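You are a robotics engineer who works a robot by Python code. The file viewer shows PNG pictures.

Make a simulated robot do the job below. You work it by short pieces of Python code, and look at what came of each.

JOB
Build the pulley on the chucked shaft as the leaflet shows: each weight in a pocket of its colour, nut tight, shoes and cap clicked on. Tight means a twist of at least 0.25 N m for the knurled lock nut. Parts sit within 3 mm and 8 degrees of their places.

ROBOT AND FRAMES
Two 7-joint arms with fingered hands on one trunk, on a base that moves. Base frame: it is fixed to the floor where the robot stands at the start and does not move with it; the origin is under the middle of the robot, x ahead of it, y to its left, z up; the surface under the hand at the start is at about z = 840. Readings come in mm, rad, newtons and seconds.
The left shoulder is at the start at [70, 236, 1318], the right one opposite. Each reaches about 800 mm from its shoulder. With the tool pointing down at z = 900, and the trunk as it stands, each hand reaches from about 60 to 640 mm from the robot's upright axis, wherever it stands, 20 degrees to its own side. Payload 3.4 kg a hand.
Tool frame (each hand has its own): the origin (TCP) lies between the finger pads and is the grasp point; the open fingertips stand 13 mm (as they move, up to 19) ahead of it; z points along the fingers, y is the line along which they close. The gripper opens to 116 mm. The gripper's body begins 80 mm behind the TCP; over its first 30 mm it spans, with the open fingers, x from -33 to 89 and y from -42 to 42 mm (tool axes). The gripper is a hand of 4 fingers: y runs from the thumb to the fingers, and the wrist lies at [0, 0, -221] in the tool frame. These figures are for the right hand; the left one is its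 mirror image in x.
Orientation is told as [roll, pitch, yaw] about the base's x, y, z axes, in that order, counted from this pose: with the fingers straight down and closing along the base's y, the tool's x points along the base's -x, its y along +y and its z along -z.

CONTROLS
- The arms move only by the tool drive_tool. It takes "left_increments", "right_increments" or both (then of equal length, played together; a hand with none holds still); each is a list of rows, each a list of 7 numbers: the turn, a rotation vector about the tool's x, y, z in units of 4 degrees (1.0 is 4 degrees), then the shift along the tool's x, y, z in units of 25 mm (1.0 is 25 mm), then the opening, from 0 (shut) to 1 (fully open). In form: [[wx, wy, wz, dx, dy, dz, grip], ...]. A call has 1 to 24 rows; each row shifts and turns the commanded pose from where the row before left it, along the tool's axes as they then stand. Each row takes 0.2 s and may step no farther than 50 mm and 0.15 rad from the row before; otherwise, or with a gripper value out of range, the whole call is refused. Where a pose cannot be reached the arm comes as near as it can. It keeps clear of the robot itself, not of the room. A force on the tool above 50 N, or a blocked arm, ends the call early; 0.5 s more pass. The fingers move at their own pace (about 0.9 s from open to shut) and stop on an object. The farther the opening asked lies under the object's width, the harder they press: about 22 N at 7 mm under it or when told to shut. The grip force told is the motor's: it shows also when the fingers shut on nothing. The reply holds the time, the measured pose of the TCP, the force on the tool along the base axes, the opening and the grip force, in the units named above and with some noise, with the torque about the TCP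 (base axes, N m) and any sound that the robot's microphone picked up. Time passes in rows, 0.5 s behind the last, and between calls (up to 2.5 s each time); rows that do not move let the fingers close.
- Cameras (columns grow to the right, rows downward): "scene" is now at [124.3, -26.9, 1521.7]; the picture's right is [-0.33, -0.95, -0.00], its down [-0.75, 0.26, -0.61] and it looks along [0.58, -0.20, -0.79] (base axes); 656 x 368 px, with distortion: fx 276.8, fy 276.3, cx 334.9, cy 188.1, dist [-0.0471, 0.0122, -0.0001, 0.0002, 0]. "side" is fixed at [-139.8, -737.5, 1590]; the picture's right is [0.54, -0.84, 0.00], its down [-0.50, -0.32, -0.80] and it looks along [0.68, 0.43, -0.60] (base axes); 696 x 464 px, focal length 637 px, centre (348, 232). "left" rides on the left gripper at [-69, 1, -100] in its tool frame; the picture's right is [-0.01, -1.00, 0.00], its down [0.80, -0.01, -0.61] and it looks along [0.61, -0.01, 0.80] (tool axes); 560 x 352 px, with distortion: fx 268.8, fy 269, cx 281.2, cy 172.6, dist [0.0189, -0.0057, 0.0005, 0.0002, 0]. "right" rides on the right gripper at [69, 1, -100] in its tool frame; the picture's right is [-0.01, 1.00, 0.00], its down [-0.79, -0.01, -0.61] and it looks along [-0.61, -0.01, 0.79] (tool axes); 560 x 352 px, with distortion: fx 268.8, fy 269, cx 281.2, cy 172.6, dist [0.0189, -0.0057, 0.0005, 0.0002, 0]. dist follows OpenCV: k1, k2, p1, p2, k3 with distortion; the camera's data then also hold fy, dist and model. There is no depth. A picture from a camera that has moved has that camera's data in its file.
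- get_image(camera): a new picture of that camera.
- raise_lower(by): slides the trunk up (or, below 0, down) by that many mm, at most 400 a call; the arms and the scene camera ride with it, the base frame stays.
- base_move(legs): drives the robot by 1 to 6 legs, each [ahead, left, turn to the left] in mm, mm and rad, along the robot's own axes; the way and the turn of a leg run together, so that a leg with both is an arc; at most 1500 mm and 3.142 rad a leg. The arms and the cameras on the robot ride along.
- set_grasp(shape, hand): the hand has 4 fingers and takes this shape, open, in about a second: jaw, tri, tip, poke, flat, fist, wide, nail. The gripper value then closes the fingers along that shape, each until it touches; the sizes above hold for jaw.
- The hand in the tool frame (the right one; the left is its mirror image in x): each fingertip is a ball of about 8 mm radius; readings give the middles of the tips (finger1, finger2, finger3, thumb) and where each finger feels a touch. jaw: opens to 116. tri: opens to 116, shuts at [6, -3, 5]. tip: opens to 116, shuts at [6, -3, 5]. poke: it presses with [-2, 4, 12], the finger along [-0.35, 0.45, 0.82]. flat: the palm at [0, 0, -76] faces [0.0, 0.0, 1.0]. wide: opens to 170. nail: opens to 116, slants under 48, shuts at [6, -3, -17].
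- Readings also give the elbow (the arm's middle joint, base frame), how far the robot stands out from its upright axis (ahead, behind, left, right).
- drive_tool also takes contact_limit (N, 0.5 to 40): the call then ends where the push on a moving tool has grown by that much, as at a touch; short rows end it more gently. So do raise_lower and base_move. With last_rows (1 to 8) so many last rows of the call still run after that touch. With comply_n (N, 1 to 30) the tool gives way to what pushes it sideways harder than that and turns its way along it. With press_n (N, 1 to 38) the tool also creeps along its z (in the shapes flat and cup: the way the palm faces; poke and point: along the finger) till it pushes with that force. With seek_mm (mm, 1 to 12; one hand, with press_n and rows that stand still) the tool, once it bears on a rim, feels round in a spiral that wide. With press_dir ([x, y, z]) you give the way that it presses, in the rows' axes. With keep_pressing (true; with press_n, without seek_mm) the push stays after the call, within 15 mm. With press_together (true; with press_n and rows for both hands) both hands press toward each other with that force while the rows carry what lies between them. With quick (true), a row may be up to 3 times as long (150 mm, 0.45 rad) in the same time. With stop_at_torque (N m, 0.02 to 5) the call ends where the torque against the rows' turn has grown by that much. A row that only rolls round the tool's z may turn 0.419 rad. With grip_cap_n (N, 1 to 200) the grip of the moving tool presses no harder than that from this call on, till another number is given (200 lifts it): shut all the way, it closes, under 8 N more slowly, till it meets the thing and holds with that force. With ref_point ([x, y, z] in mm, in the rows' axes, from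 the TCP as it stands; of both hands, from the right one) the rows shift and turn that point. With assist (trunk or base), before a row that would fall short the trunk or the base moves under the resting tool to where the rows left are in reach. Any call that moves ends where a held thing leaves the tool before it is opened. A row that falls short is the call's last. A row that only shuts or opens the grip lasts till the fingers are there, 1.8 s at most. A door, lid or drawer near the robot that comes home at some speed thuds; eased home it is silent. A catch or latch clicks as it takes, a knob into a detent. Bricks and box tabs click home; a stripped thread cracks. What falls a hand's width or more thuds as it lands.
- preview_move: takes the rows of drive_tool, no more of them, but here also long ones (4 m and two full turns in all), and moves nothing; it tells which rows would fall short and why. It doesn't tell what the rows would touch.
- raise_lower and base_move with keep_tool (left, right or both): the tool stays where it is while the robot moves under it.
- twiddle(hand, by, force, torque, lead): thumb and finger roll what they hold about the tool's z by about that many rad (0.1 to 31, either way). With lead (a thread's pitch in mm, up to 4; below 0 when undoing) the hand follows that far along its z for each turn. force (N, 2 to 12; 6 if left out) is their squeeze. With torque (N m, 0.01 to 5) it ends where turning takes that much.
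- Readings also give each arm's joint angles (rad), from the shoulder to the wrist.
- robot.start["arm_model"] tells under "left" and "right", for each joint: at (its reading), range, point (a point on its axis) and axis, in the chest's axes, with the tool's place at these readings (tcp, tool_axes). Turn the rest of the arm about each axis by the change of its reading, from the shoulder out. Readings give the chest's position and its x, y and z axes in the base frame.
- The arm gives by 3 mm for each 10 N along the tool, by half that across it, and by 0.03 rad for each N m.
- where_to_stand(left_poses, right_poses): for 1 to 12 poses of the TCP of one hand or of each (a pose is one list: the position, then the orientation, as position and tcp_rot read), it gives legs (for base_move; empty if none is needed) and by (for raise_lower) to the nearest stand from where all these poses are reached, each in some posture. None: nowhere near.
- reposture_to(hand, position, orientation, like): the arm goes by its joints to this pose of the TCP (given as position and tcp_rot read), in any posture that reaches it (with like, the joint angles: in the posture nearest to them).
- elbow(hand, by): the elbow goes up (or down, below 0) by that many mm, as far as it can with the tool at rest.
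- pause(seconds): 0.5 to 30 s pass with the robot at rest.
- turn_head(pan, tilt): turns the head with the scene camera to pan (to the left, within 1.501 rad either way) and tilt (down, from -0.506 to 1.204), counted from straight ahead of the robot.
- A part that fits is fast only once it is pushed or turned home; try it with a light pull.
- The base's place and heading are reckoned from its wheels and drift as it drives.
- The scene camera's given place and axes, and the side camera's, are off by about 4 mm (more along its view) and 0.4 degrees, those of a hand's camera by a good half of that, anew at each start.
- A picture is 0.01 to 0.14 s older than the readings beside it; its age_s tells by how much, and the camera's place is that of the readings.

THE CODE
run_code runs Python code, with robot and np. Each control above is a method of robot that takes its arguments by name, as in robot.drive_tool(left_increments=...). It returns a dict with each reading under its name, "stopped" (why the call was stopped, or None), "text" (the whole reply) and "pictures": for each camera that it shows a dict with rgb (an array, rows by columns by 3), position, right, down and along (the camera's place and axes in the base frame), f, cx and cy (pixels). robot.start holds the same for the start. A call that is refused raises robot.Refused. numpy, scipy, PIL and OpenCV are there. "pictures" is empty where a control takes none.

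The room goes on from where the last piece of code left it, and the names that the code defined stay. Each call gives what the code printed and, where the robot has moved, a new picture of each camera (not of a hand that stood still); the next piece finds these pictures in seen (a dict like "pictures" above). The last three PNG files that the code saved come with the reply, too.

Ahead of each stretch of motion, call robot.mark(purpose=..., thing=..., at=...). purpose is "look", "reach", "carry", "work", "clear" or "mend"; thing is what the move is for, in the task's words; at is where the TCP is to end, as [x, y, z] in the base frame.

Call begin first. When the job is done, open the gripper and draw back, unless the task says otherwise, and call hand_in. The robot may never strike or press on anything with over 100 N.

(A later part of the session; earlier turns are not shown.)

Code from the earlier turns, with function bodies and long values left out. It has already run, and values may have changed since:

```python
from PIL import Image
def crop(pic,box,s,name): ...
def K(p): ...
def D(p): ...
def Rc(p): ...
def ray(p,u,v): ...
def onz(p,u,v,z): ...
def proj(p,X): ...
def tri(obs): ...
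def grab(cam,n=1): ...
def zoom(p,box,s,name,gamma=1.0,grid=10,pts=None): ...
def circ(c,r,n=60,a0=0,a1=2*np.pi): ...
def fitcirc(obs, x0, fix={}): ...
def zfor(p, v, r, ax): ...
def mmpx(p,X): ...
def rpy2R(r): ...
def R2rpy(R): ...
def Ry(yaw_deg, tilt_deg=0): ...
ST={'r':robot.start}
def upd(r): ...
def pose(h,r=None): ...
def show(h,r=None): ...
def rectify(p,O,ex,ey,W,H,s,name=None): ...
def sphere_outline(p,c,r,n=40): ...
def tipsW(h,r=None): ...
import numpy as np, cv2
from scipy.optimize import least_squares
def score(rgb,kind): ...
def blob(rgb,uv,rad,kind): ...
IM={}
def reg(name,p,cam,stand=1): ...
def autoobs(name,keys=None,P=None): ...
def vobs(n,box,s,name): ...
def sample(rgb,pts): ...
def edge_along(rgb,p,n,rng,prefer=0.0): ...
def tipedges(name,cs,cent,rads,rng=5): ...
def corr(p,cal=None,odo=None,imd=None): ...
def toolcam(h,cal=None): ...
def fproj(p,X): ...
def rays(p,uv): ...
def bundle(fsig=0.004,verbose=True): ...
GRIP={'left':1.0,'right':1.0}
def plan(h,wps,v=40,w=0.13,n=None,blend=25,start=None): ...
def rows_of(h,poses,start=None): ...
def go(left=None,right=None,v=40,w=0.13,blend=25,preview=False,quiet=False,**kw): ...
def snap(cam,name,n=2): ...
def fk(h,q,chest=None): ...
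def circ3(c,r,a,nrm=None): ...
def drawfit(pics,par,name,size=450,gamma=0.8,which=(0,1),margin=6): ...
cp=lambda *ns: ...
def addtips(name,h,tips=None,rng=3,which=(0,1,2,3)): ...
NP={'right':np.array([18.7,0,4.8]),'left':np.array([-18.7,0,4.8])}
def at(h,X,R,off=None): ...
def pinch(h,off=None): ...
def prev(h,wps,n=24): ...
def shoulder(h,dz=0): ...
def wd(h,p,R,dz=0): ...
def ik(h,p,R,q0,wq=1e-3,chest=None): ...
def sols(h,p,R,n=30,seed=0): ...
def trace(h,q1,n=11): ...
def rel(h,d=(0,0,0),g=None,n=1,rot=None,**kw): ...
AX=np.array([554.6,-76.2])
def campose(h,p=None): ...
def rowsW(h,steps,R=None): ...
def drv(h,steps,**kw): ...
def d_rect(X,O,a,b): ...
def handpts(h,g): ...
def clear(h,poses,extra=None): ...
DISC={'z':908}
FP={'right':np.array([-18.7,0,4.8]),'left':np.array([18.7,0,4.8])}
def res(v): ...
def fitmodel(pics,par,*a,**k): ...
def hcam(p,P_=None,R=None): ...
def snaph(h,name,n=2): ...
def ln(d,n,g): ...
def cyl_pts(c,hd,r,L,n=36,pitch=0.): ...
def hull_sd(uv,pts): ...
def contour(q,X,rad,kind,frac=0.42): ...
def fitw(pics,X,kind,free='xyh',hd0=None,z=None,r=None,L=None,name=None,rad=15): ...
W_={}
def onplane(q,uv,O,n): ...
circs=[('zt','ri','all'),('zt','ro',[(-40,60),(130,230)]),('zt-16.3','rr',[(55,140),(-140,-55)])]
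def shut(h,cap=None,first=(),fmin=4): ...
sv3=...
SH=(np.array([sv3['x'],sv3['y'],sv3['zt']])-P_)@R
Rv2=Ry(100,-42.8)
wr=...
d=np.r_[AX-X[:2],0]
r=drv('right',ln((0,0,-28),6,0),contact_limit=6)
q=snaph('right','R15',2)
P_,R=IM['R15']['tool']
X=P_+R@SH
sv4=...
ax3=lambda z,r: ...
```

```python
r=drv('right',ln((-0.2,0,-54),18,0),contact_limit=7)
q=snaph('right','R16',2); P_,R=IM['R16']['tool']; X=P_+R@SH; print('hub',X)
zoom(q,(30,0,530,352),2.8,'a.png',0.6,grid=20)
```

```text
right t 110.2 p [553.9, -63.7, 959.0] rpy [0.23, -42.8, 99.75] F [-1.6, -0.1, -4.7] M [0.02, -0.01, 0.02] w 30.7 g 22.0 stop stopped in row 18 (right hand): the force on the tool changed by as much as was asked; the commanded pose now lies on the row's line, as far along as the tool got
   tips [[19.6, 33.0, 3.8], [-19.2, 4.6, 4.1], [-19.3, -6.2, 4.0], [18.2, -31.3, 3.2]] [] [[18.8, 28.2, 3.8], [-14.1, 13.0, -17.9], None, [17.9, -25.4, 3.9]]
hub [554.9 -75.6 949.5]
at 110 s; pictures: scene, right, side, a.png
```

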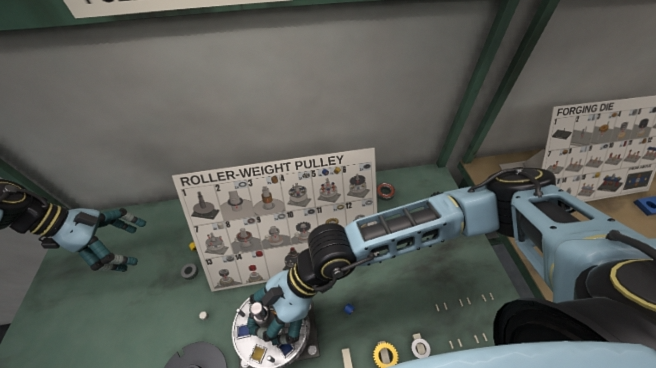

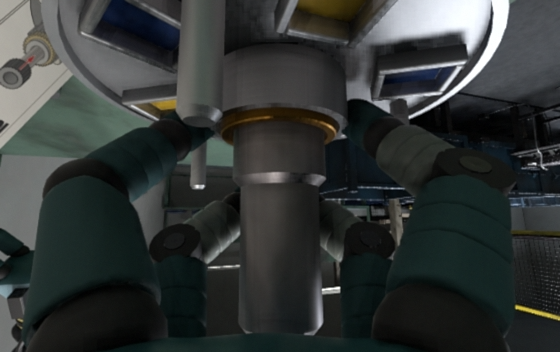

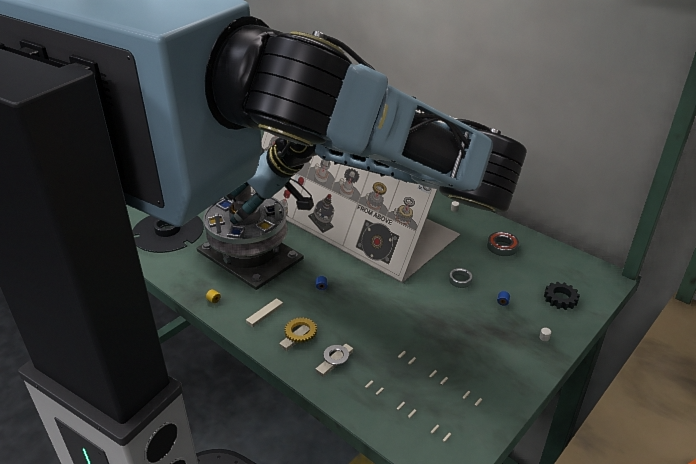

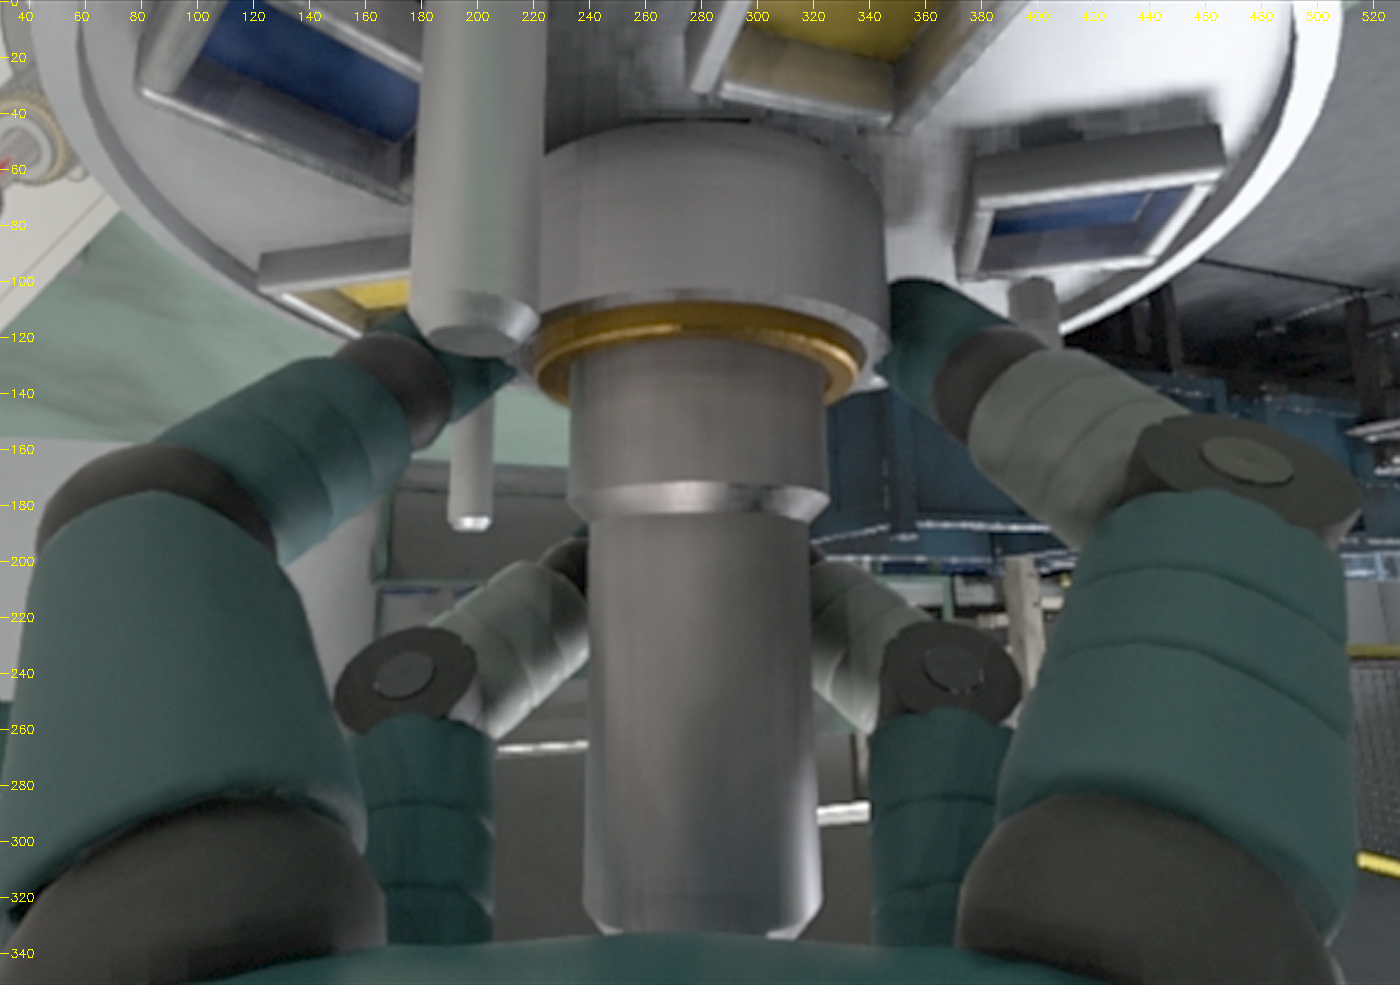

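```python
r=drv('right',[((0.3,0,-1.0),0),((0,0,-0.8),0)])
robot.mark(purpose='clear',thing='pocket sheave',at=[570,-160,1040])
r=drv('right',[((0,0,0),0.53)])
p,R=pose('right')
wr=[(p+[0,0,4]-R[:,2]*12,None,0.6,8),(p+[0,0,15]-R[:,2]*115,None,0.6,25)]
r=go(right=wr)
q=snaph('right','R17',3); C5=corr(snap('scene','C5',3))
zoom(q,(100,0,460,240),3.5,'a.png',0.7,grid=20); zoom(C5,(220,280,320,368),9,'b.png',0.9)
```

```text
right t 111.2 p [553.7, -63.7, 958.5] rpy [0.23, -42.8, 99.75] F [-1.1, 0.0, 3.8] M [-0.05, 0.04, -0.08] w 30.5 g 21.9 stop None
   tips [[19.6, 33.0, 3.8], [-18.7, 2.9, 3.9], [-19.3, -6.2, 4.0], [18.2, -31.3, 3.2]] [] [[19.8, 27.5, 4.1], [-12.9, 12.6, -18.2], None, [17.9, -26.4, 4.0]]
right t 113.7 p [547.4, -66.1, 960.7] rpy [0.8, -42.74, 99.24] F [-16.1, -3.9, 5.1] M [-0.11, 0.16, -0.19] w 64.2 g 0.1 stop None
   tips [[19.0, 40.2, 4.1], [-18.1, 39.6, 5.6], [-19.0, -38.8, 4.8], [18.9, -42.0, 5.3]] [] [None, None, None, [22.8, -46.1, 12.1]]
right t 115.8 p [567.5, -141.7, 1055.8] rpy [0.23, -42.86, 99.81] F [0.2, -0.3, 0.1] M [-0.03, -0.01, -0.01] w 70.1 g 0.0 stop None
   err [ 6.   1.2 -4.3] [0.18, -0.4, 0.18] tips [[19.9, 43.6, 4.2], [-18.9, 42.6, 4.4], [-19.5, -42.6, 3.9], [19.0, -42.8, 4.8]] q [1.066, 0.988, -1.459, 2.367, -1.653, 0.864, 1.068]
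["right joints allow a turn about the tool's z of: [1.92, -4.014]"]
at 116 s; pictures: scene, right, side, a.png, b.png
```

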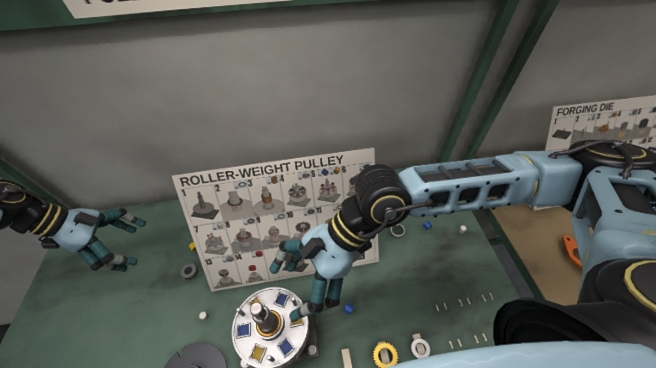

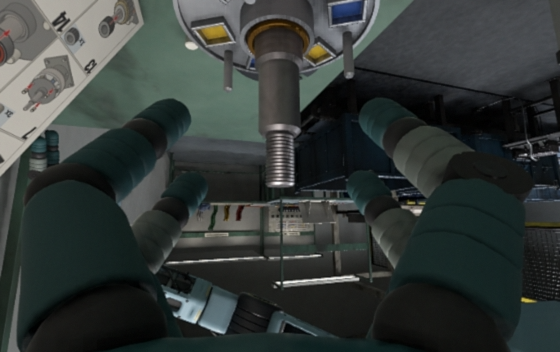

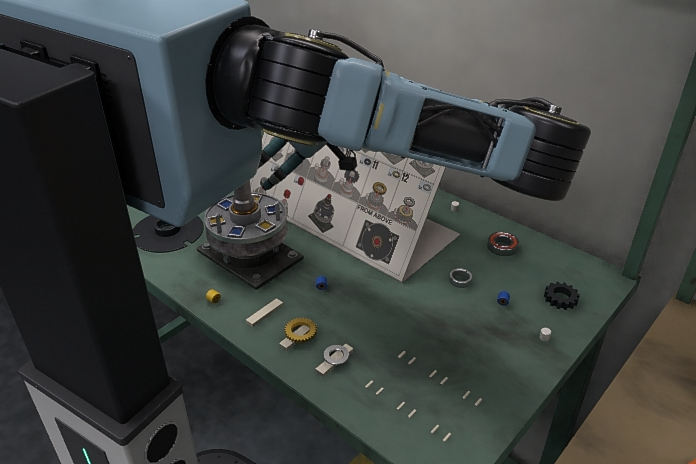

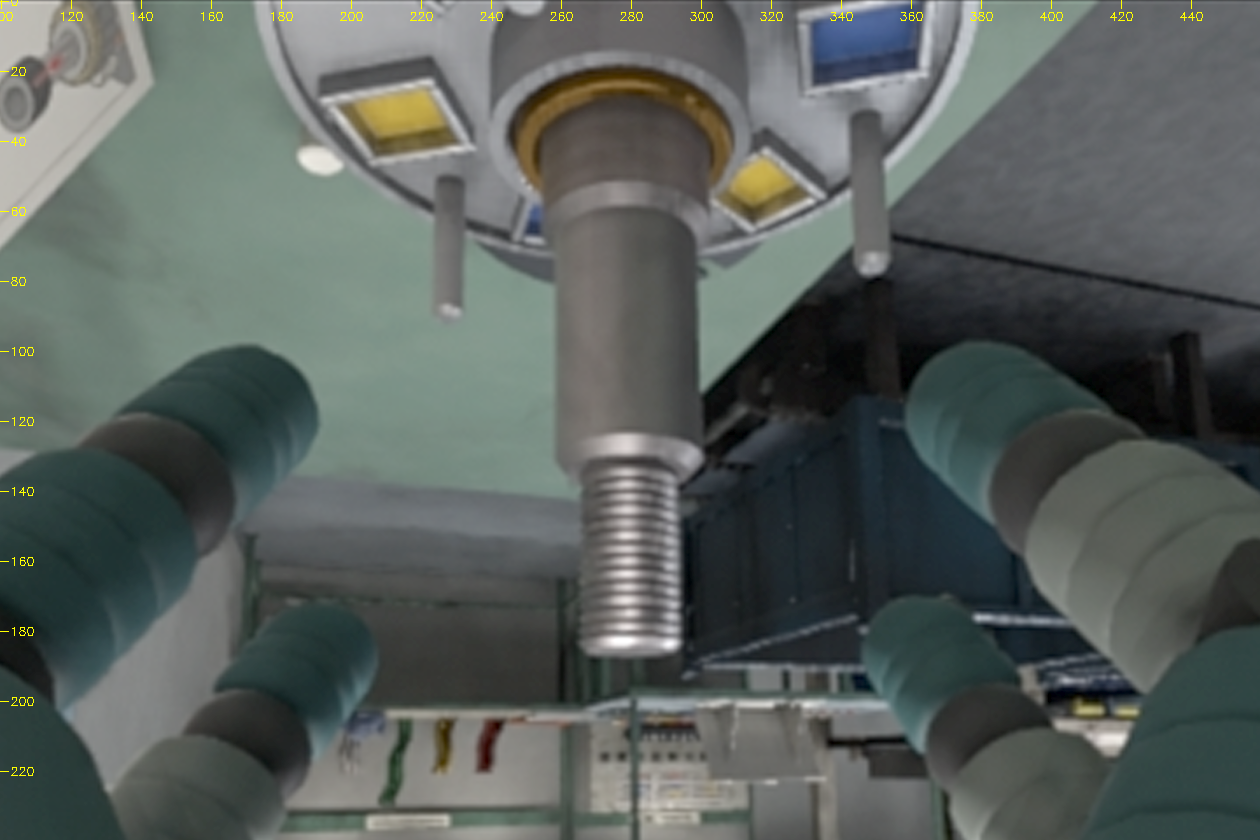

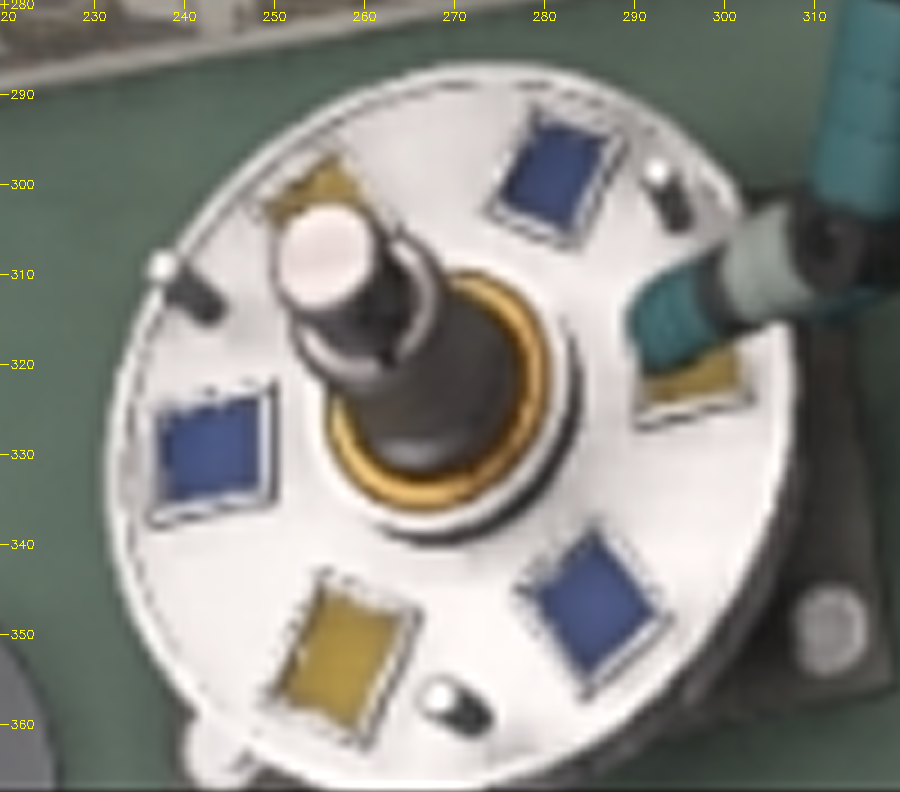

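```python
def fitseg(pics,par,segfn,free,rngs=(3,2,1.2),gmin=4,step=1.5,mask=None,prior=None,verbose=True,kinds=None):
    """segfn(P)-> list of (tag, polyline Nx3 sample points, tangents Nx3, [pic indices])"""
    par={k:v for k,v in par.items() if k!='_draw'}; p0=dict(par)
    for rng in rngs:
        X,T,tags=segfn(par); E=[]
        for ip,q in enumerate(pics):
            uv=fproj(q,X); t=fproj(q,X+0.1*T)-uv; t/=np.linalg.norm(t,axis=1)[:,None]+1e-9; nn=np.c_[t[:,1],-t[:,0]]
            H,W=q['rgb'].shape[:2]; keep=[];es=[]; cache={}
            for i in range(len(X)):
                if not(3<uv[i,0]<W-4 and 3<uv[i,1]<H-4) or (mask and mask(ip,tags[i],uv[i],X[i])): continue
                kind=tags[i][0]
                if kind not in cache: cache[kind]=q['rgb'] if kind=='rgb' else np.repeat((score(q['rgb'],kind)*500)[...,None],3,2).astype(np.float32)
                e,g=edge_along(cache[kind],uv[i],nn[i],rng,1.0)
                if g>gmin and np.linalg.norm(e-uv[i])<=rng+.3: keep.append(i);es.append(e)
            if keep: E.append((ip,np.array(keep),nn[keep],np.array(es)))
        def res(v):
            P=dict(par);P.update(zip(free,v)); X=segfn(P)[0]
            r=[((fproj(pics[ip],X[k])-e)*nn).sum(1) for ip,k,nn,e in E]
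            if prior: r.append(np.array([(P[k]-p0[k])/s*0.5 for k,s in prior.items()]))
            return np.concatenate(r)
        s=least_squares(res,[par[k] for k in free],loss='cauchy',f_scale=0.5); par.update(zip(free,s.x))
    if verbose: print({k:round(float(v),2) for k,v in par.items()},'n',len(s.fun),'mad %.2f'%np.median(abs(s.fun)))
    X=segfn(par)[0]
    par['_draw']=[[fproj(q,X),np.vstack([e for ip,k,nn,e in E if ip==i] or [np.zeros((1,2))])] for i,q in enumerate(pics)]
    return par
def uvec(a): a=np.radians(a); return np.array([np.cos(a),np.sin(a),0.])
def sheave_segs(P,pockets=range(6),rim=True,kindof=None):
    c=np.array([P['x'],P['y'],P['z']]); X=[];T=[];tags=[]   # z: pocket floor; th: azimuth of yellow pocket 0
    for k in pockets:
        e=uvec(P['th']+60*k); f=uvec(P['th']+60*k+90); o=c+e*P['rp']+[0,0,P['hw']]
        for s in(-1,1):
            for t in np.linspace(-.38,.38,7):
                X+=[o+e*s*P['a']/2+f*t*P['b'],o+f*s*P['b']/2+e*t*P['a']];T+=[f,e];tags+=[('yel' if k%2==0 else 'blue',k)]*2
    if rim:
        for a in np.arange(0,360,6): X.append(c+uvec(a)*P['rr']+[0,0,P['hr']]);T.append(uvec(a+90));tags.append(('rgb',a))
    return np.array(X),np.array(T),tags
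q8=hcam(IM['R9']); q10=hcam(IM['R10']); s0=corr(IM['S0']); c1=corr(IM['C1']); l1=corr(IM['L1'])
vis={0:[0,3],1:[3],2:[0,1,2,3,4],3:[0,1,2,3,4,5],4:[0,1,2,5]}
pics=[q8,q10,s0,c1,l1]
sp=fitseg(pics,dict(x=550.3,y=-456.3,z=854.8,th=72.3,rp=52,a=22,b=17.5,hw=6.5,rr=73.7,hr=4),lambda P:sheave_segs(P,rim=False),['x','y','th','rp','a','b','hw'],mask=lambda ip,t,uv,X:t[1] not in vis[ip],gmin=10)
Image.fromarray(np.hstack([zoom(q8,(150,30,230,100),8,None,0.8,pts=sp['_draw'][0]),zoom(q8,(325,10,405,80),8,None,0.8,pts=sp['_draw'][0])])).save('a.png')
q17=hcam(IM['R17']); s9=corr(snap('side','S9',3))
vis={0:[0,2,3],1:[1,2,3,5],2:[3,4,5]}
SV=fitseg([q17,C5,s9],dict(sp,x=AX[0],y=AX[1],z=927.5,th=21),lambda P:sheave_segs(P,rim=False),['x','y','z','th'],mask=lambda ip,t,uv,X:t[1] not in vis[ip],gmin=10,rngs=(4,2,1.2))
drawfit([q17,C5,s9],SV,'b.png',460)
```

```text
{'x': 549.66, 'y': -456.17, 'z': 854.8, 'th': 72.35, 'rp': 52.03, 'a': 20.28, 'b': 16.92, 'hw': 5.24, 'rr': 73.7, 'hr': 4.0} n 501 mad 0.19
{'x': 556.58, 'y': -76.47, 'z': 929.39, 'th': 22.17, 'rp': 52.03, 'a': 20.28, 'b': 16.92, 'hw': 5.24, 'rr': 73.7, 'hr': 4.0} n 262 mad 0.40
at 116 s; pictures: a.png, b.png
```

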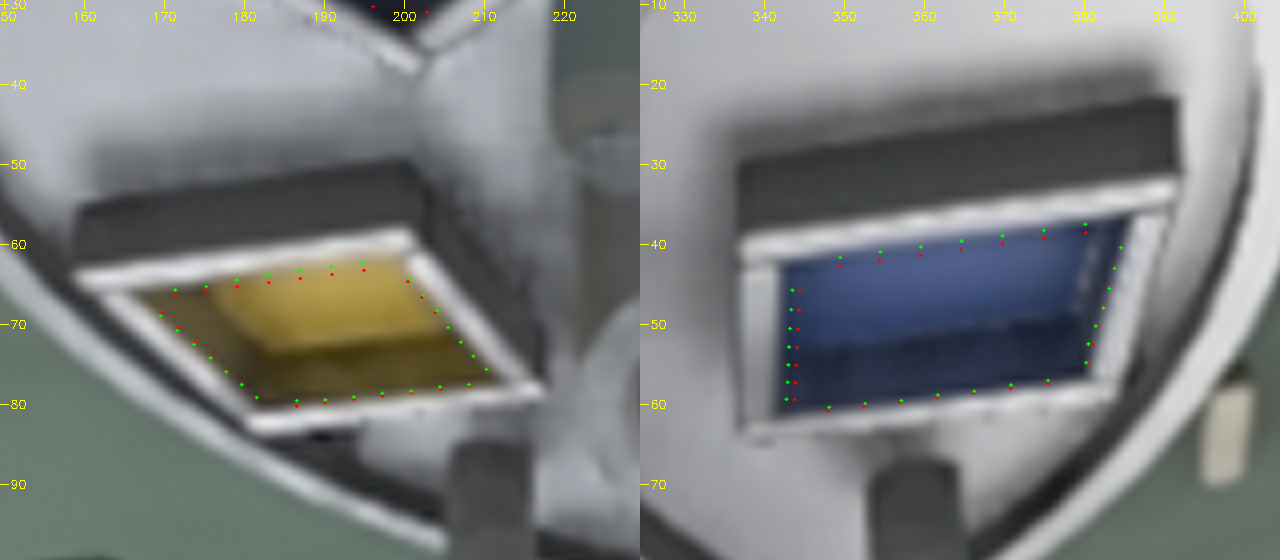

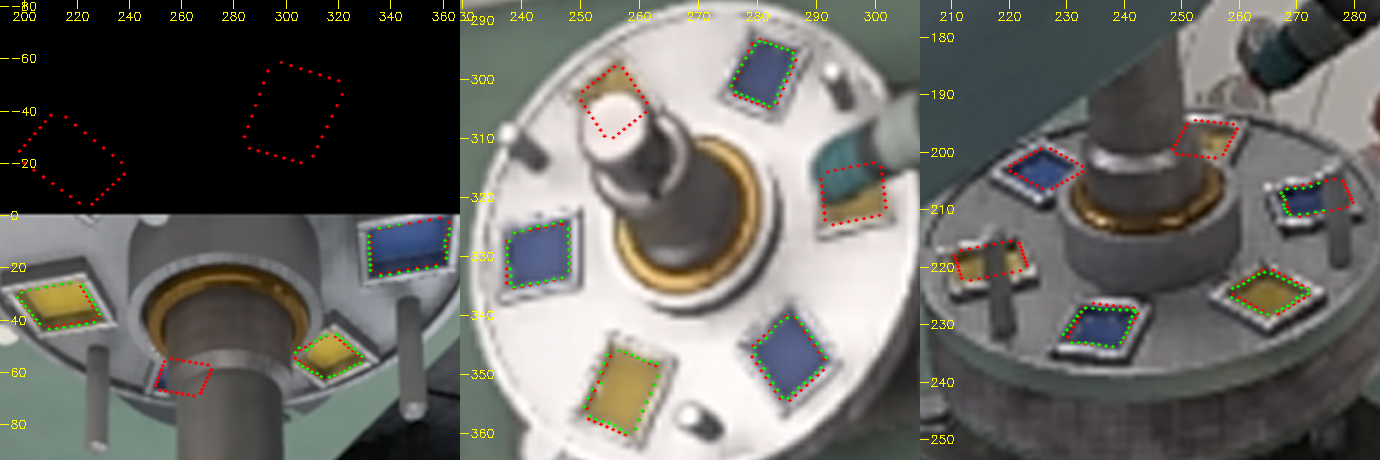

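```python
DISC['z']=967
WR,WL=10.1,15.9
WO={h:FP[h]+[0,0,4.3] for h in FP}
def Rw(h,yaw,lean): return Ry(yaw,lean if h=='right' else -lean)
W_['yel2']=fitw([hcam(IM['L11']),corr(IM['L2'])],[832,93.7,850.3],'yel','xyzh',name='a.png')
W_['blue2']=fitw(cp('R1','L1','S0','C1'),[688.8,-528.5,851],'blue','xyzh')
def jpath(h,q1,g,n=40):
    q0=np.array(ST['r'][h+'_joint angles']); return [fk(h,q0+(np.array(q1)-q0)*t)[:2]+(g,) for t in np.linspace(0,1,n)]
def target(h,p,R,dq7=0):
    q0=np.array(ST['r'][h+'_joint angles']); q0[6]+=dq7
    q,e=ik(h,np.array(p,float),R,q0); print(h,np.round(q,2).tolist(),round(e,4),'elbow',fk(h,q)[2][3]); clear(h,jpath(h,q,GRIP[h])); return q
w=W_['yel2']; RL=Rw('left',w['h']-90,45); PL_=at('left',[w['x'],w['y'],850.3+55],RL,WO['left']); ql=target('left',PL_,RL,-2.5)
w=W_['blue2']; RR=Rw('right',w['h']+270,28); PR_=at('right',[w['x'],w['y'],850.3+55],RR,WO['right']); qr=target('right',PR_,RR,-3.3)
for k,h in ((0,'left'),(5,'right'),(1,'left'),(4,'right'),(2,'left'),(3,'right')):
    az=SV['th']+60*k; R=Rw(h,az+(180 if h=='left' else 0),45); X=np.array([SV['x'],SV['y'],SV['z']+10])+uvec(az)*52; p=at(h,X,R,WO[h])
    q,e=ik(h,p,R,ql if h=='left' else qr); print(k,h,round(az),np.round(q,2).tolist(),round(e,3),fk(h,q)[2][3],fk(h,q)[2][5]); clear(h,[(p,R,0.15)])
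```

```text
{'x': 832.9, 'y': 92.7, 'z': 851.6, 'h': 23.4, 'r': 10.1, 'L': 15.9, 'p': 0.0} mad 0.39
{'x': 688.7, 'y': -528.5, 'z': 852.1, 'h': 14.6, 'r': 10.1, 'L': 15.9, 'p': 0.0} mad 0.23
left [1.09, 0.92, -1.63, 1.25, -0.81, 0.67, -2.97] 0.0 elbow [ 517.8  303.3 1230.6]
left clear {'leaf': 19, 'shaft': 244, 'table': 46, 'disc': 186, 'wall': 104} wrist dist 501 539
right [0.5, 1.28, -0.87, 1.63, -1.57, 1.23, -3.0] 0.298 elbow [ 414.5 -624.3 1241.5]
right clear {'leaf': -17, 'shaft': 48, 'table': 65, 'disc': 55, 'wall': 149} wrist dist 272 439
0 left 22 [0.82, 0.58, -1.21, 1.73, -1.57, 1.67, -3.0] 0.326 [ 536.2  231.6 1161.5] [ 712.1  -16.8 1144.5]
left clear {'leaf': 34, 'shaft': 9, 'table': 94, 'disc': -9, 'wall': 188} wrist dist 454 454
5 right 322 [0.74, 0.39, -1.16, 1.59, -1.57, 1.5, -3.0] 0.048 [ 536.5 -447.9 1133.4] [ 710.7 -198.1 1120.9]
right clear {'leaf': 33, 'shaft': 9, 'table': 94, 'disc': -9, 'wall': 185} wrist dist 451 451
1 left 82 [1.07, 1.25, -1.81, 2.21, -1.38, 0.58, -2.71] 0.0 [ 446.3  354.4 1259.2] [ 584.1  123.5 1115.5]
left clear {'leaf': 123, 'shaft': 7, 'table': 94, 'disc': -9, 'wall': 364} wrist dist 310 310
4 right 262 [0.18, 0.83, -1.04, 2.31, -2.36, 0.87, -1.89] 0.0 [ 402.  -553.4 1122.8] [ 529.1 -276.4 1115.7]
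right clear {'leaf': 122, 'shaft': 7, 'table': 94, 'disc': -9, 'wall': 358} wrist dist 286 286
2 left 142 [1.1, 0.87, -2.52, 2.51, -0.67, -1.25, -3.0] 0.121 [ 508.4  302.7 1213.7] [ 384.9   51.5 1093. ]
left clear {'leaf': 170, 'shaft': 6, 'table': 94, 'disc': -9, 'wall': 422} wrist dist 216 216
3 right 202 [-1.15, -0.12, -0.54, 2.28, -2.86, 0.4, -2.38] 0.336 [ 114.6 -320.5 1187.2] [ 375.4 -214.7 1070.2]
right clear {'leaf': 170, 'shaft': 6, 'table': 94, 'disc': -9, 'wall': 421} wrist dist 298 298
at 116 s; pictures: a.png
```

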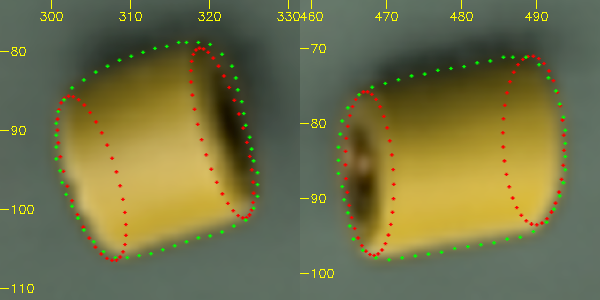

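```python
WO={h:NP[h]+[0,0,4.3] for h in NP}
def Rw(h,yaw,lean): return Ry(yaw,-lean if h=='right' else lean)
def pocket(k,S=None):
    S=S or SV; az=S['th']+60*k; return np.array([S['x'],S['y'],S['z']+10])+uvec(az)*S['rp'],az
for k,h in ((0,'left'),(5,'right'),(1,'left'),(4,'right'),(2,'left'),(3,'right')):
    X,az=pocket(k); R=Rw(h,az-(180 if h=='right' else 0),45); p=at(h,X,R,WO[h])
    ch=np.array(ST['r']['chest position'])+[0,0,115*(k in(2,3))]
    q,e=ik(h,p,R,ST['r'][h+'_joint angles'],chest=ch); print(k,h,round(az),np.round(q,2).tolist(),round(e,3),fk(h,q,ch)[2][3],fk(h,q,ch)[2][5])
w=W_['yel2']; RL=Rw('left',w['h']+90,15); XL=np.array([w['x'],w['y'],850.3])
w=W_['blue2']; RR=Rw('right',w['h']+90,15); XR=np.array([w['x'],w['y'],850.3])
wl=[(at('left',XL+[0,0,42],RL,WO['left']),RL,0.27)]
wr=[([640,-330,1030],Ry(102,-32),0.4),(at('right',XR+[-10,20,75],RR,WO['right']),RR,0.27),(at('right',XR+[0,0,42],RR,WO['right']),RR,0.27,20)]
clear('left',plan('left',wl,n=30));clear('right',plan('right',wr,n=50))
r=go(left=wl,right=wr,preview=True)
```

```text
0 left 22 [1.32, 0.56, -1.88, 1.54, -0.98, 1.34, -0.39] 0.0 [ 587.6  224.7 1249.8] [ 743.5   -0.3 1115.6]
5 right 322 [0.96, 0.44, -1.45, 1.56, -1.32, 1.31, 0.05] 0.0 [ 566.1 -459.  1174.8] [ 716.  -200.3 1115.7]
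1 left 82 [1.26, 1.23, -2.01, 2.21, -1.32, 0.53, 0.41] 0.0 [ 457.3  352.6 1271.6] [ 584.1  123.5 1115.6]
4 right 262 [0.59, 0.92, -1.45, 2.31, -2.41, 0.69, 1.51] 0.0 [ 458.9 -568.9 1165.6] [ 529.1 -276.5 1115.6]
2 left 142 [0.47, 0.95, -1.93, 2.15, -0.69, -0.9, -0.04] 0.0 [ 424.7  309.9 1267.9] [ 397.2   47.3 1115.6]
3 right 202 [-1.09, -0.4, -0.41, 1.87, -2.86, 0.15, 0.55] 0.095 [ 143.2 -251.5 1297.5] [ 361.4 -168.  1101.8]
left clear {'leaf': 18, 'shaft': 253, 'table': 48, 'disc': 195, 'wall': 107} wrist dist 507 539
right clear {'leaf': 29, 'shaft': 49, 'table': 48, 'disc': 66, 'wall': 146} wrist dist 276 449
14 rows; every row is in reach
left fingertips at the last pose, as now bent (base frame): [[789.0, 74.0, 897.0], [803.0, 41.0, 907.0], [892.0, 79.0, 907.0], [878.0, 113.0, 897.0]]
right fingertips at the last pose, as now bent (base frame): [[647.0, -541.0, 897.0], [638.0, -505.0, 906.0], [721.0, -484.0, 907.0], [731.0, -519.0, 896.0]]
at 116 s; pictures: scene, side
```

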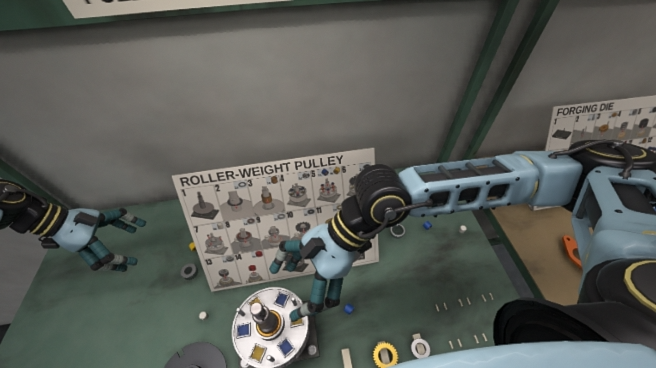

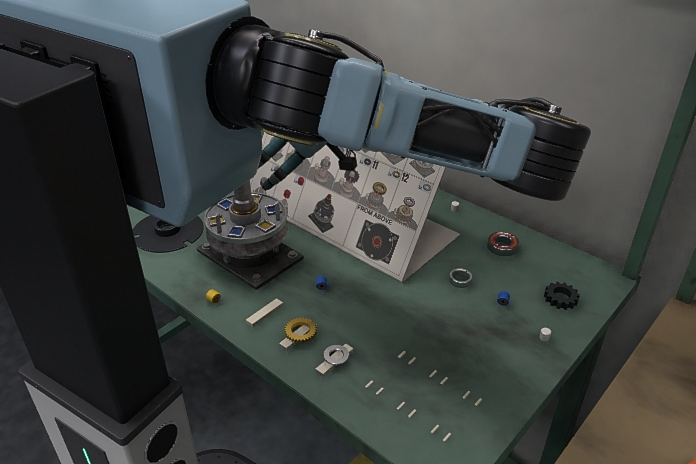

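```python
robot.mark(purpose='reach',thing='yellow weight and blue weight',at=[float(x) for x in wl[-1][0]])
r=go(left=wl,right=wr)
ql=snaph('left','L12',2); qr=snaph('right','R18',2)
W_['yel2']=fitw([ql],XL,'yel','xyh',hd0=23.5,name='a.png'); W_['blue2']=fitw([qr],XR,'blue','xyh',hd0=14.5,name='b.png')
print(IM['L12']['tool'][0]+IM['L12']['tool'][1]@WO['left'],IM['R18']['tool'][0]+IM['R18']['tool'][1]@WO['right'])
```

```text
left t 119.9 p [839.1, 78.8, 907.3] rpy [-0.06, 14.67, 113.39] F [0.7, 0.2, -0.2] M [-0.02, 0.02, -0.02] w 30.8 g 0.0 stop None
   err [-0.   0.5  1.4] [0.33, 0.08, 0.01] tips [[-19.4, 24.0, 4.6], [19.5, 24.4, 4.3], [18.3, -23.7, 3.7], [-18.0, -24.3, 4.7]] q [1.466, 0.639, -2.079, 1.223, -1.251, 0.798, 0.855]
right t 119.9 p [684.1, -512.2, 905.4] rpy [-0.17, -15.18, 104.34] F [0.5, -0.6, -0.5] M [0.0, 0.01, -0.02] w 31.9 g 0.1 stop None
   err [-0.7  1.1 -0.5] [0.22, -0.11, -0.28] tips [[19.1, 23.8, 4.4], [-19.1, 23.3, 5.0], [-19.1, -24.5, 4.1], [19.7, -23.1, 3.6]] q [0.99, 1.302, -1.501, 1.587, -1.445, 1.08, -0.068]
["left joints allow a turn about the tool's z of: [3.84, -2.269]", "right joints allow a turn about the tool's z of: [2.967, -2.793]"]
{'x': 833.6, 'y': 92.7, 'z': 850.3, 'h': 23.5, 'r': 10.1, 'L': 15.9, 'p': 0.0} mad 1.45
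{'x': 688.5, 'y': -527.8, 'z': 850.3, 'h': 13.3, 'r': 10.1, 'L': 15.9, 'p': 0.0} mad 0.72
[833.2  93.  894.2] [ 688.5 -526.9  891.5]
at 120 s; pictures: scene, right, left, side, a.png, b.png
```

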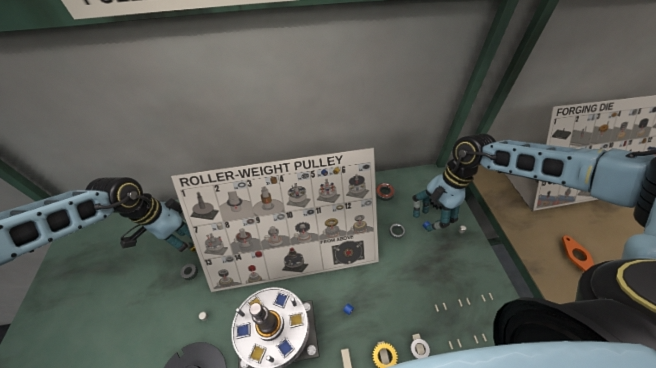

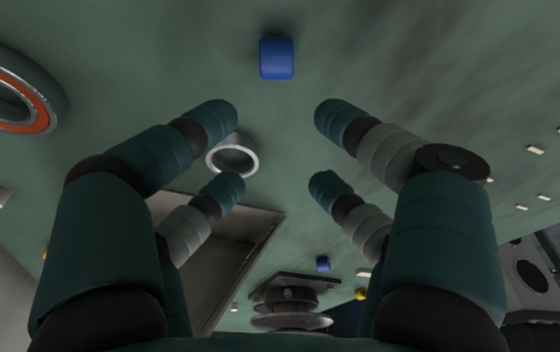

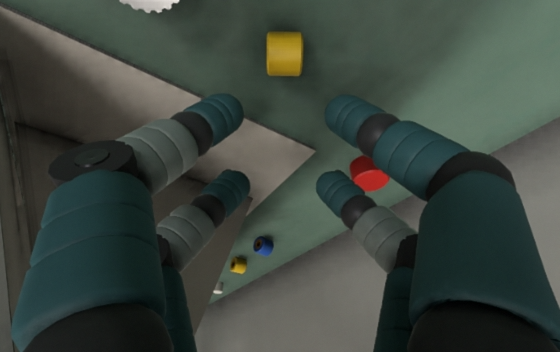

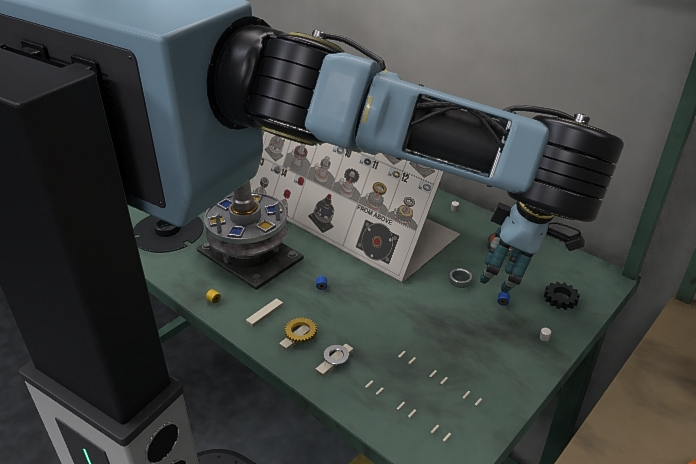

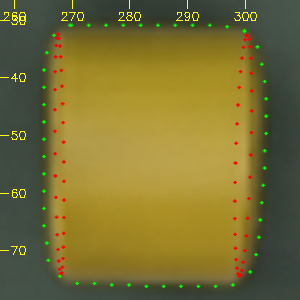

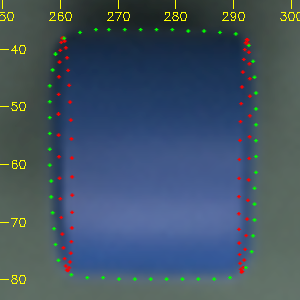

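```python
WR,WL=10.2,17.2
W_['yel2']=fitw([ql],XL,'yel','xyh',hd0=23.5); W_['blue2']=fitw([qr],XR,'blue','xyh',hd0=14.5)
W_['blue3']=fitw([ql,hcam(IM['L11'])],[910,-133,850.5],'blue','xyh',name='c.png'); W_['yel3']=fitw([ql,hcam(IM['L11'])],[902,-207,850.5],'yel','xyh',name='b.png')
def toolpt(name,off): P_,R=IM[name]['tool']; return P_+R@np.array(off,float)
def drv2(steps,**kw):
    r=upd(robot.drive_tool(**{h+'_increments':rowsW(h,s) for h,s in steps.items()},**kw))
    for h,s in steps.items(): GRIP[h]=s[-1][1]; show(h); print('   tips',r[h+'_fingertips'],r.get(h+'_touch'))
    return r
def ease(d,fr,g): return [(np.array(d,float)*f,g) for f in np.array(fr)/np.sum(fr)]
dl=np.array([W_['yel2']['x'],W_['yel2']['y'],850.3])-toolpt('L12',WO['left']); dr=np.array([W_['blue2']['x'],W_['blue2']['y'],850.3])-toolpt('R18',WO['right']); print(dl,dr)
r=drv2({'left':ease(dl,[1,2,2,1.5,.7],0.27),'right':ease(dr,[1,2,2,1.5,.7],0.27)})
ql=snaph('left','L13',1); qr=snaph('right','R19',1)
for h,q,n,k,c in (('left',ql,'L13','yel2','yel'),('right',qr,'R19','blue2','blue')):
    w=fitw([q],toolpt(n,WO[h]),c,'xyzh',hd0=W_[k]['h'],rad=13); print(h,'weight - aim',np.array([w['x'],w['y'],w['z']])-toolpt(n,WO[h]))
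Image.fromarray(np.hstack([zoom(q,(210,50,350,160),5,None,0.7) for q in(ql,qr)])).save('a.png')
```

```text
{'x': 833.7, 'y': 92.6, 'z': 850.3, 'h': 23.3, 'r': 10.2, 'L': 17.2, 'p': 0.0} mad 0.55
{'x': 688.5, 'y': -527.7, 'z': 850.3, 'h': 13.4, 'r': 10.2, 'L': 17.2, 'p': 0.0} mad 0.10
{'x': 909.9, 'y': -135.0, 'z': 850.5, 'h': 0.6, 'r': 10.2, 'L': 17.2, 'p': 0.0} mad 0.38
{'x': 901.1, 'y': -209.4, 'z': 850.5, 'h': -4.0, 'r': 10.2, 'L': 17.2, 'p': 0.0} mad 0.15
[  0.5  -0.4 -43.9] [  0.   -0.9 -41.2]
left t 121.5 p [840.9, 77.7, 861.8] rpy [-0.06, 14.67, 113.39] F [-0.1, -0.5, 0.6] M [0.01, -0.06, -0.01] w 30.9 g 0.0 stop None
   tips [[-19.4, 24.0, 4.6], [19.5, 24.4, 4.3], [18.3, -23.7, 3.7], [-18.0, -24.3, 4.7]] None
right t 121.5 p [684.8, -513.3, 864.3] rpy [-0.17, -15.18, 104.34] F [0.2, 0.2, 0.4] M [0.0, 0.0, -0.01] w 31.9 g 0.1 stop None
   tips [[19.1, 23.8, 4.4], [-19.1, 23.3, 5.0], [-19.1, -24.5, 4.1], [19.7, -23.1, 3.6]] None
{'x': 833.5, 'y': 92.2, 'z': 850.1, 'h': 22.6, 'r': 10.2, 'L': 17.2, 'p': 0.0} mad 0.50
left weight - aim [-1.3 -0.1  1.3]
{'x': 688.3, 'y': -528.0, 'z': 848.0, 'h': 13.5, 'r': 10.2, 'L': 17.2, 'p': 0.0} mad 0.35
right weight - aim [-0.5 -0.3 -1.9]
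at 121 s; pictures: scene, right, left, side, c.png, b.png, a.png
```

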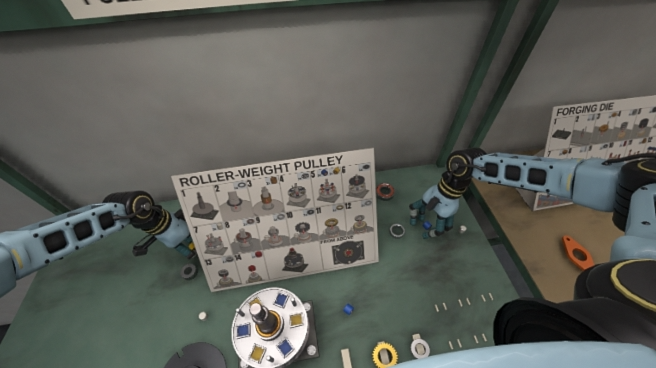

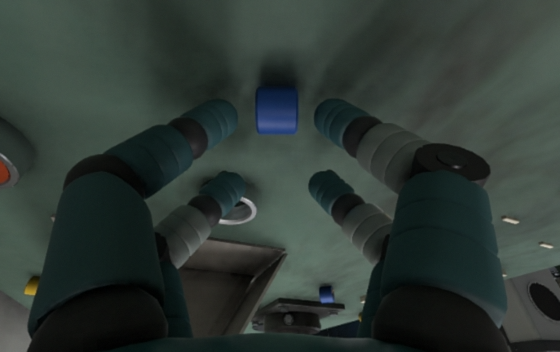

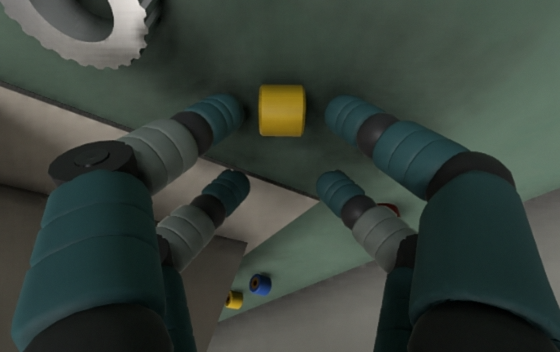

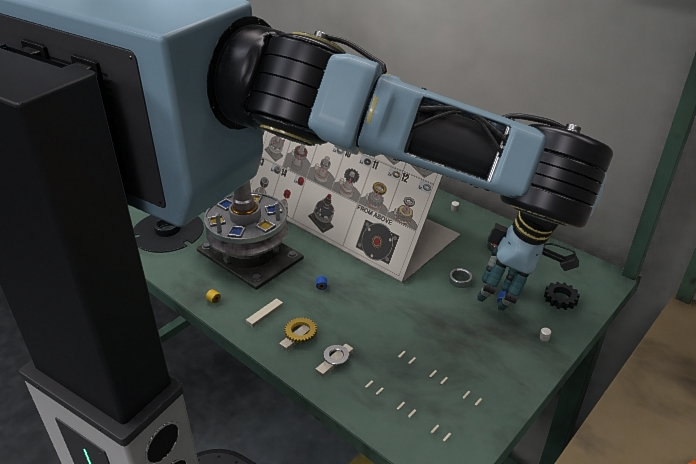

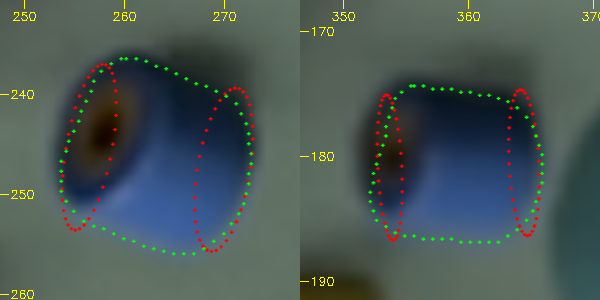

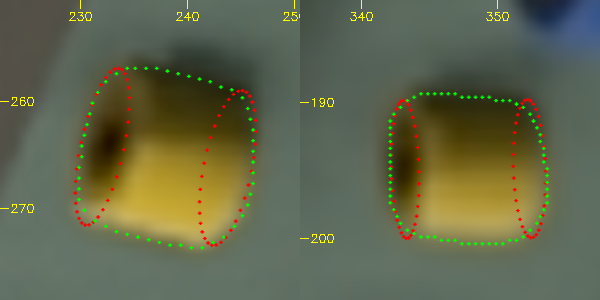

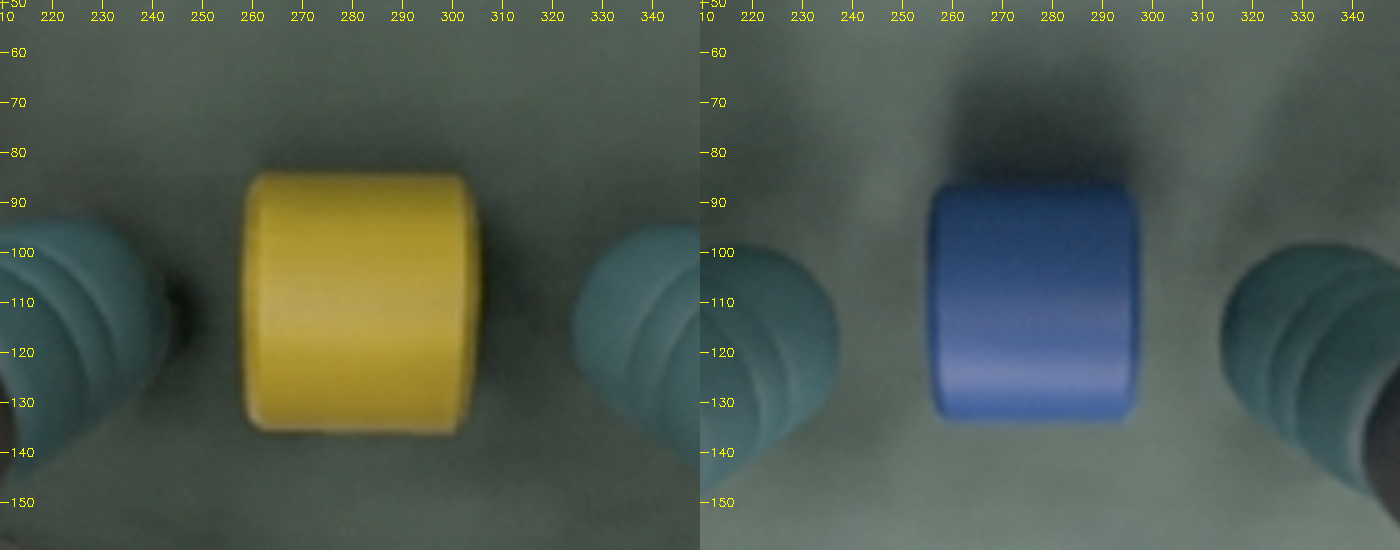

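```python
r=drv2({'left':[((-1.0,-0.2,1.0),0.18),((0,0,0),0.0)],'right':[((-0.3,-0.2,-0.3),0.18),((0,0,0),0.0)]},grip_cap_n=12)
for i in range(4):
    if min(r['left_grasp_force'],r['right_grasp_force'])>9: break
    r=drv2({'left':[((0,0,0),0.0)]*2,'right':[((0,0,0),0.0)]*2})
ql=snaph('left','L14',1); qr=snaph('right','R20',1)
Image.fromarray(np.hstack([zoom(q,(210,50,350,220),5,None,0.7) for q in(ql,qr)])).save('a.png')
```

```text
left t 123.0 p [839.2, 76.6, 862.6] rpy [-0.06, 14.67, 113.39] F [-0.4, 0.4, 0.2] M [-0.03, 0.05, -0.02] w 10.6 g 11.3 stop None
   tips [[-18.7, 14.1, 4.6], [19.0, 7.5, 3.4], [19.4, -7.3, 3.4], [-19.2, -15.6, 3.7]] [[-18.8, 7.8, 4.3], None, None, [-19.2, -9.3, 4.1]]
right t 123.0 p [685.1, -513.3, 864.4] rpy [0.0, -15.13, 104.39] F [0.8, -0.3, -1.5] M [0.0, 0.01, -0.03] w 9.1 g 0.8 stop None
   tips [[18.9, 15.1, 5.6], [-18.8, 6.3, 5.4], [-18.6, -7.4, 5.3], [19.0, -16.2, 5.3]] [[19.4, 7.3, 5.3], None, None, [19.3, -9.0, 4.2]]
left t 123.6 p [839.2, 76.6, 862.7] rpy [-0.06, 14.67, 113.39] F [-0.2, -0.2, 0.5] M [-0.02, -0.01, 0.03] w 11.2 g 11.8 stop None
   tips [[-18.8, 13.1, 3.4], [19.6, 5.0, 3.4], [19.4, -5.4, 3.2], [-18.7, -15.6, 3.9]] [[-19.1, 8.3, 4.4], None, None, [-18.8, -9.4, 4.2]]
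right t 123.6 p [685.1, -513.2, 864.4] rpy [0.0, -15.24, 104.39] F [0.6, 0.3, -1.1] M [0.04, 0.01, -0.01] w 8.2 g 12.4 stop None
   tips [[19.3, 13.0, 4.0], [-19.0, 5.2, 3.8], [-18.9, -6.6, 3.6], [19.3, -14.4, 4.0]] [[19.3, 7.5, 4.0], None, None, [18.7, -8.2, 3.0]]
at 124 s; pictures: scene, right, left, side, a.png
```

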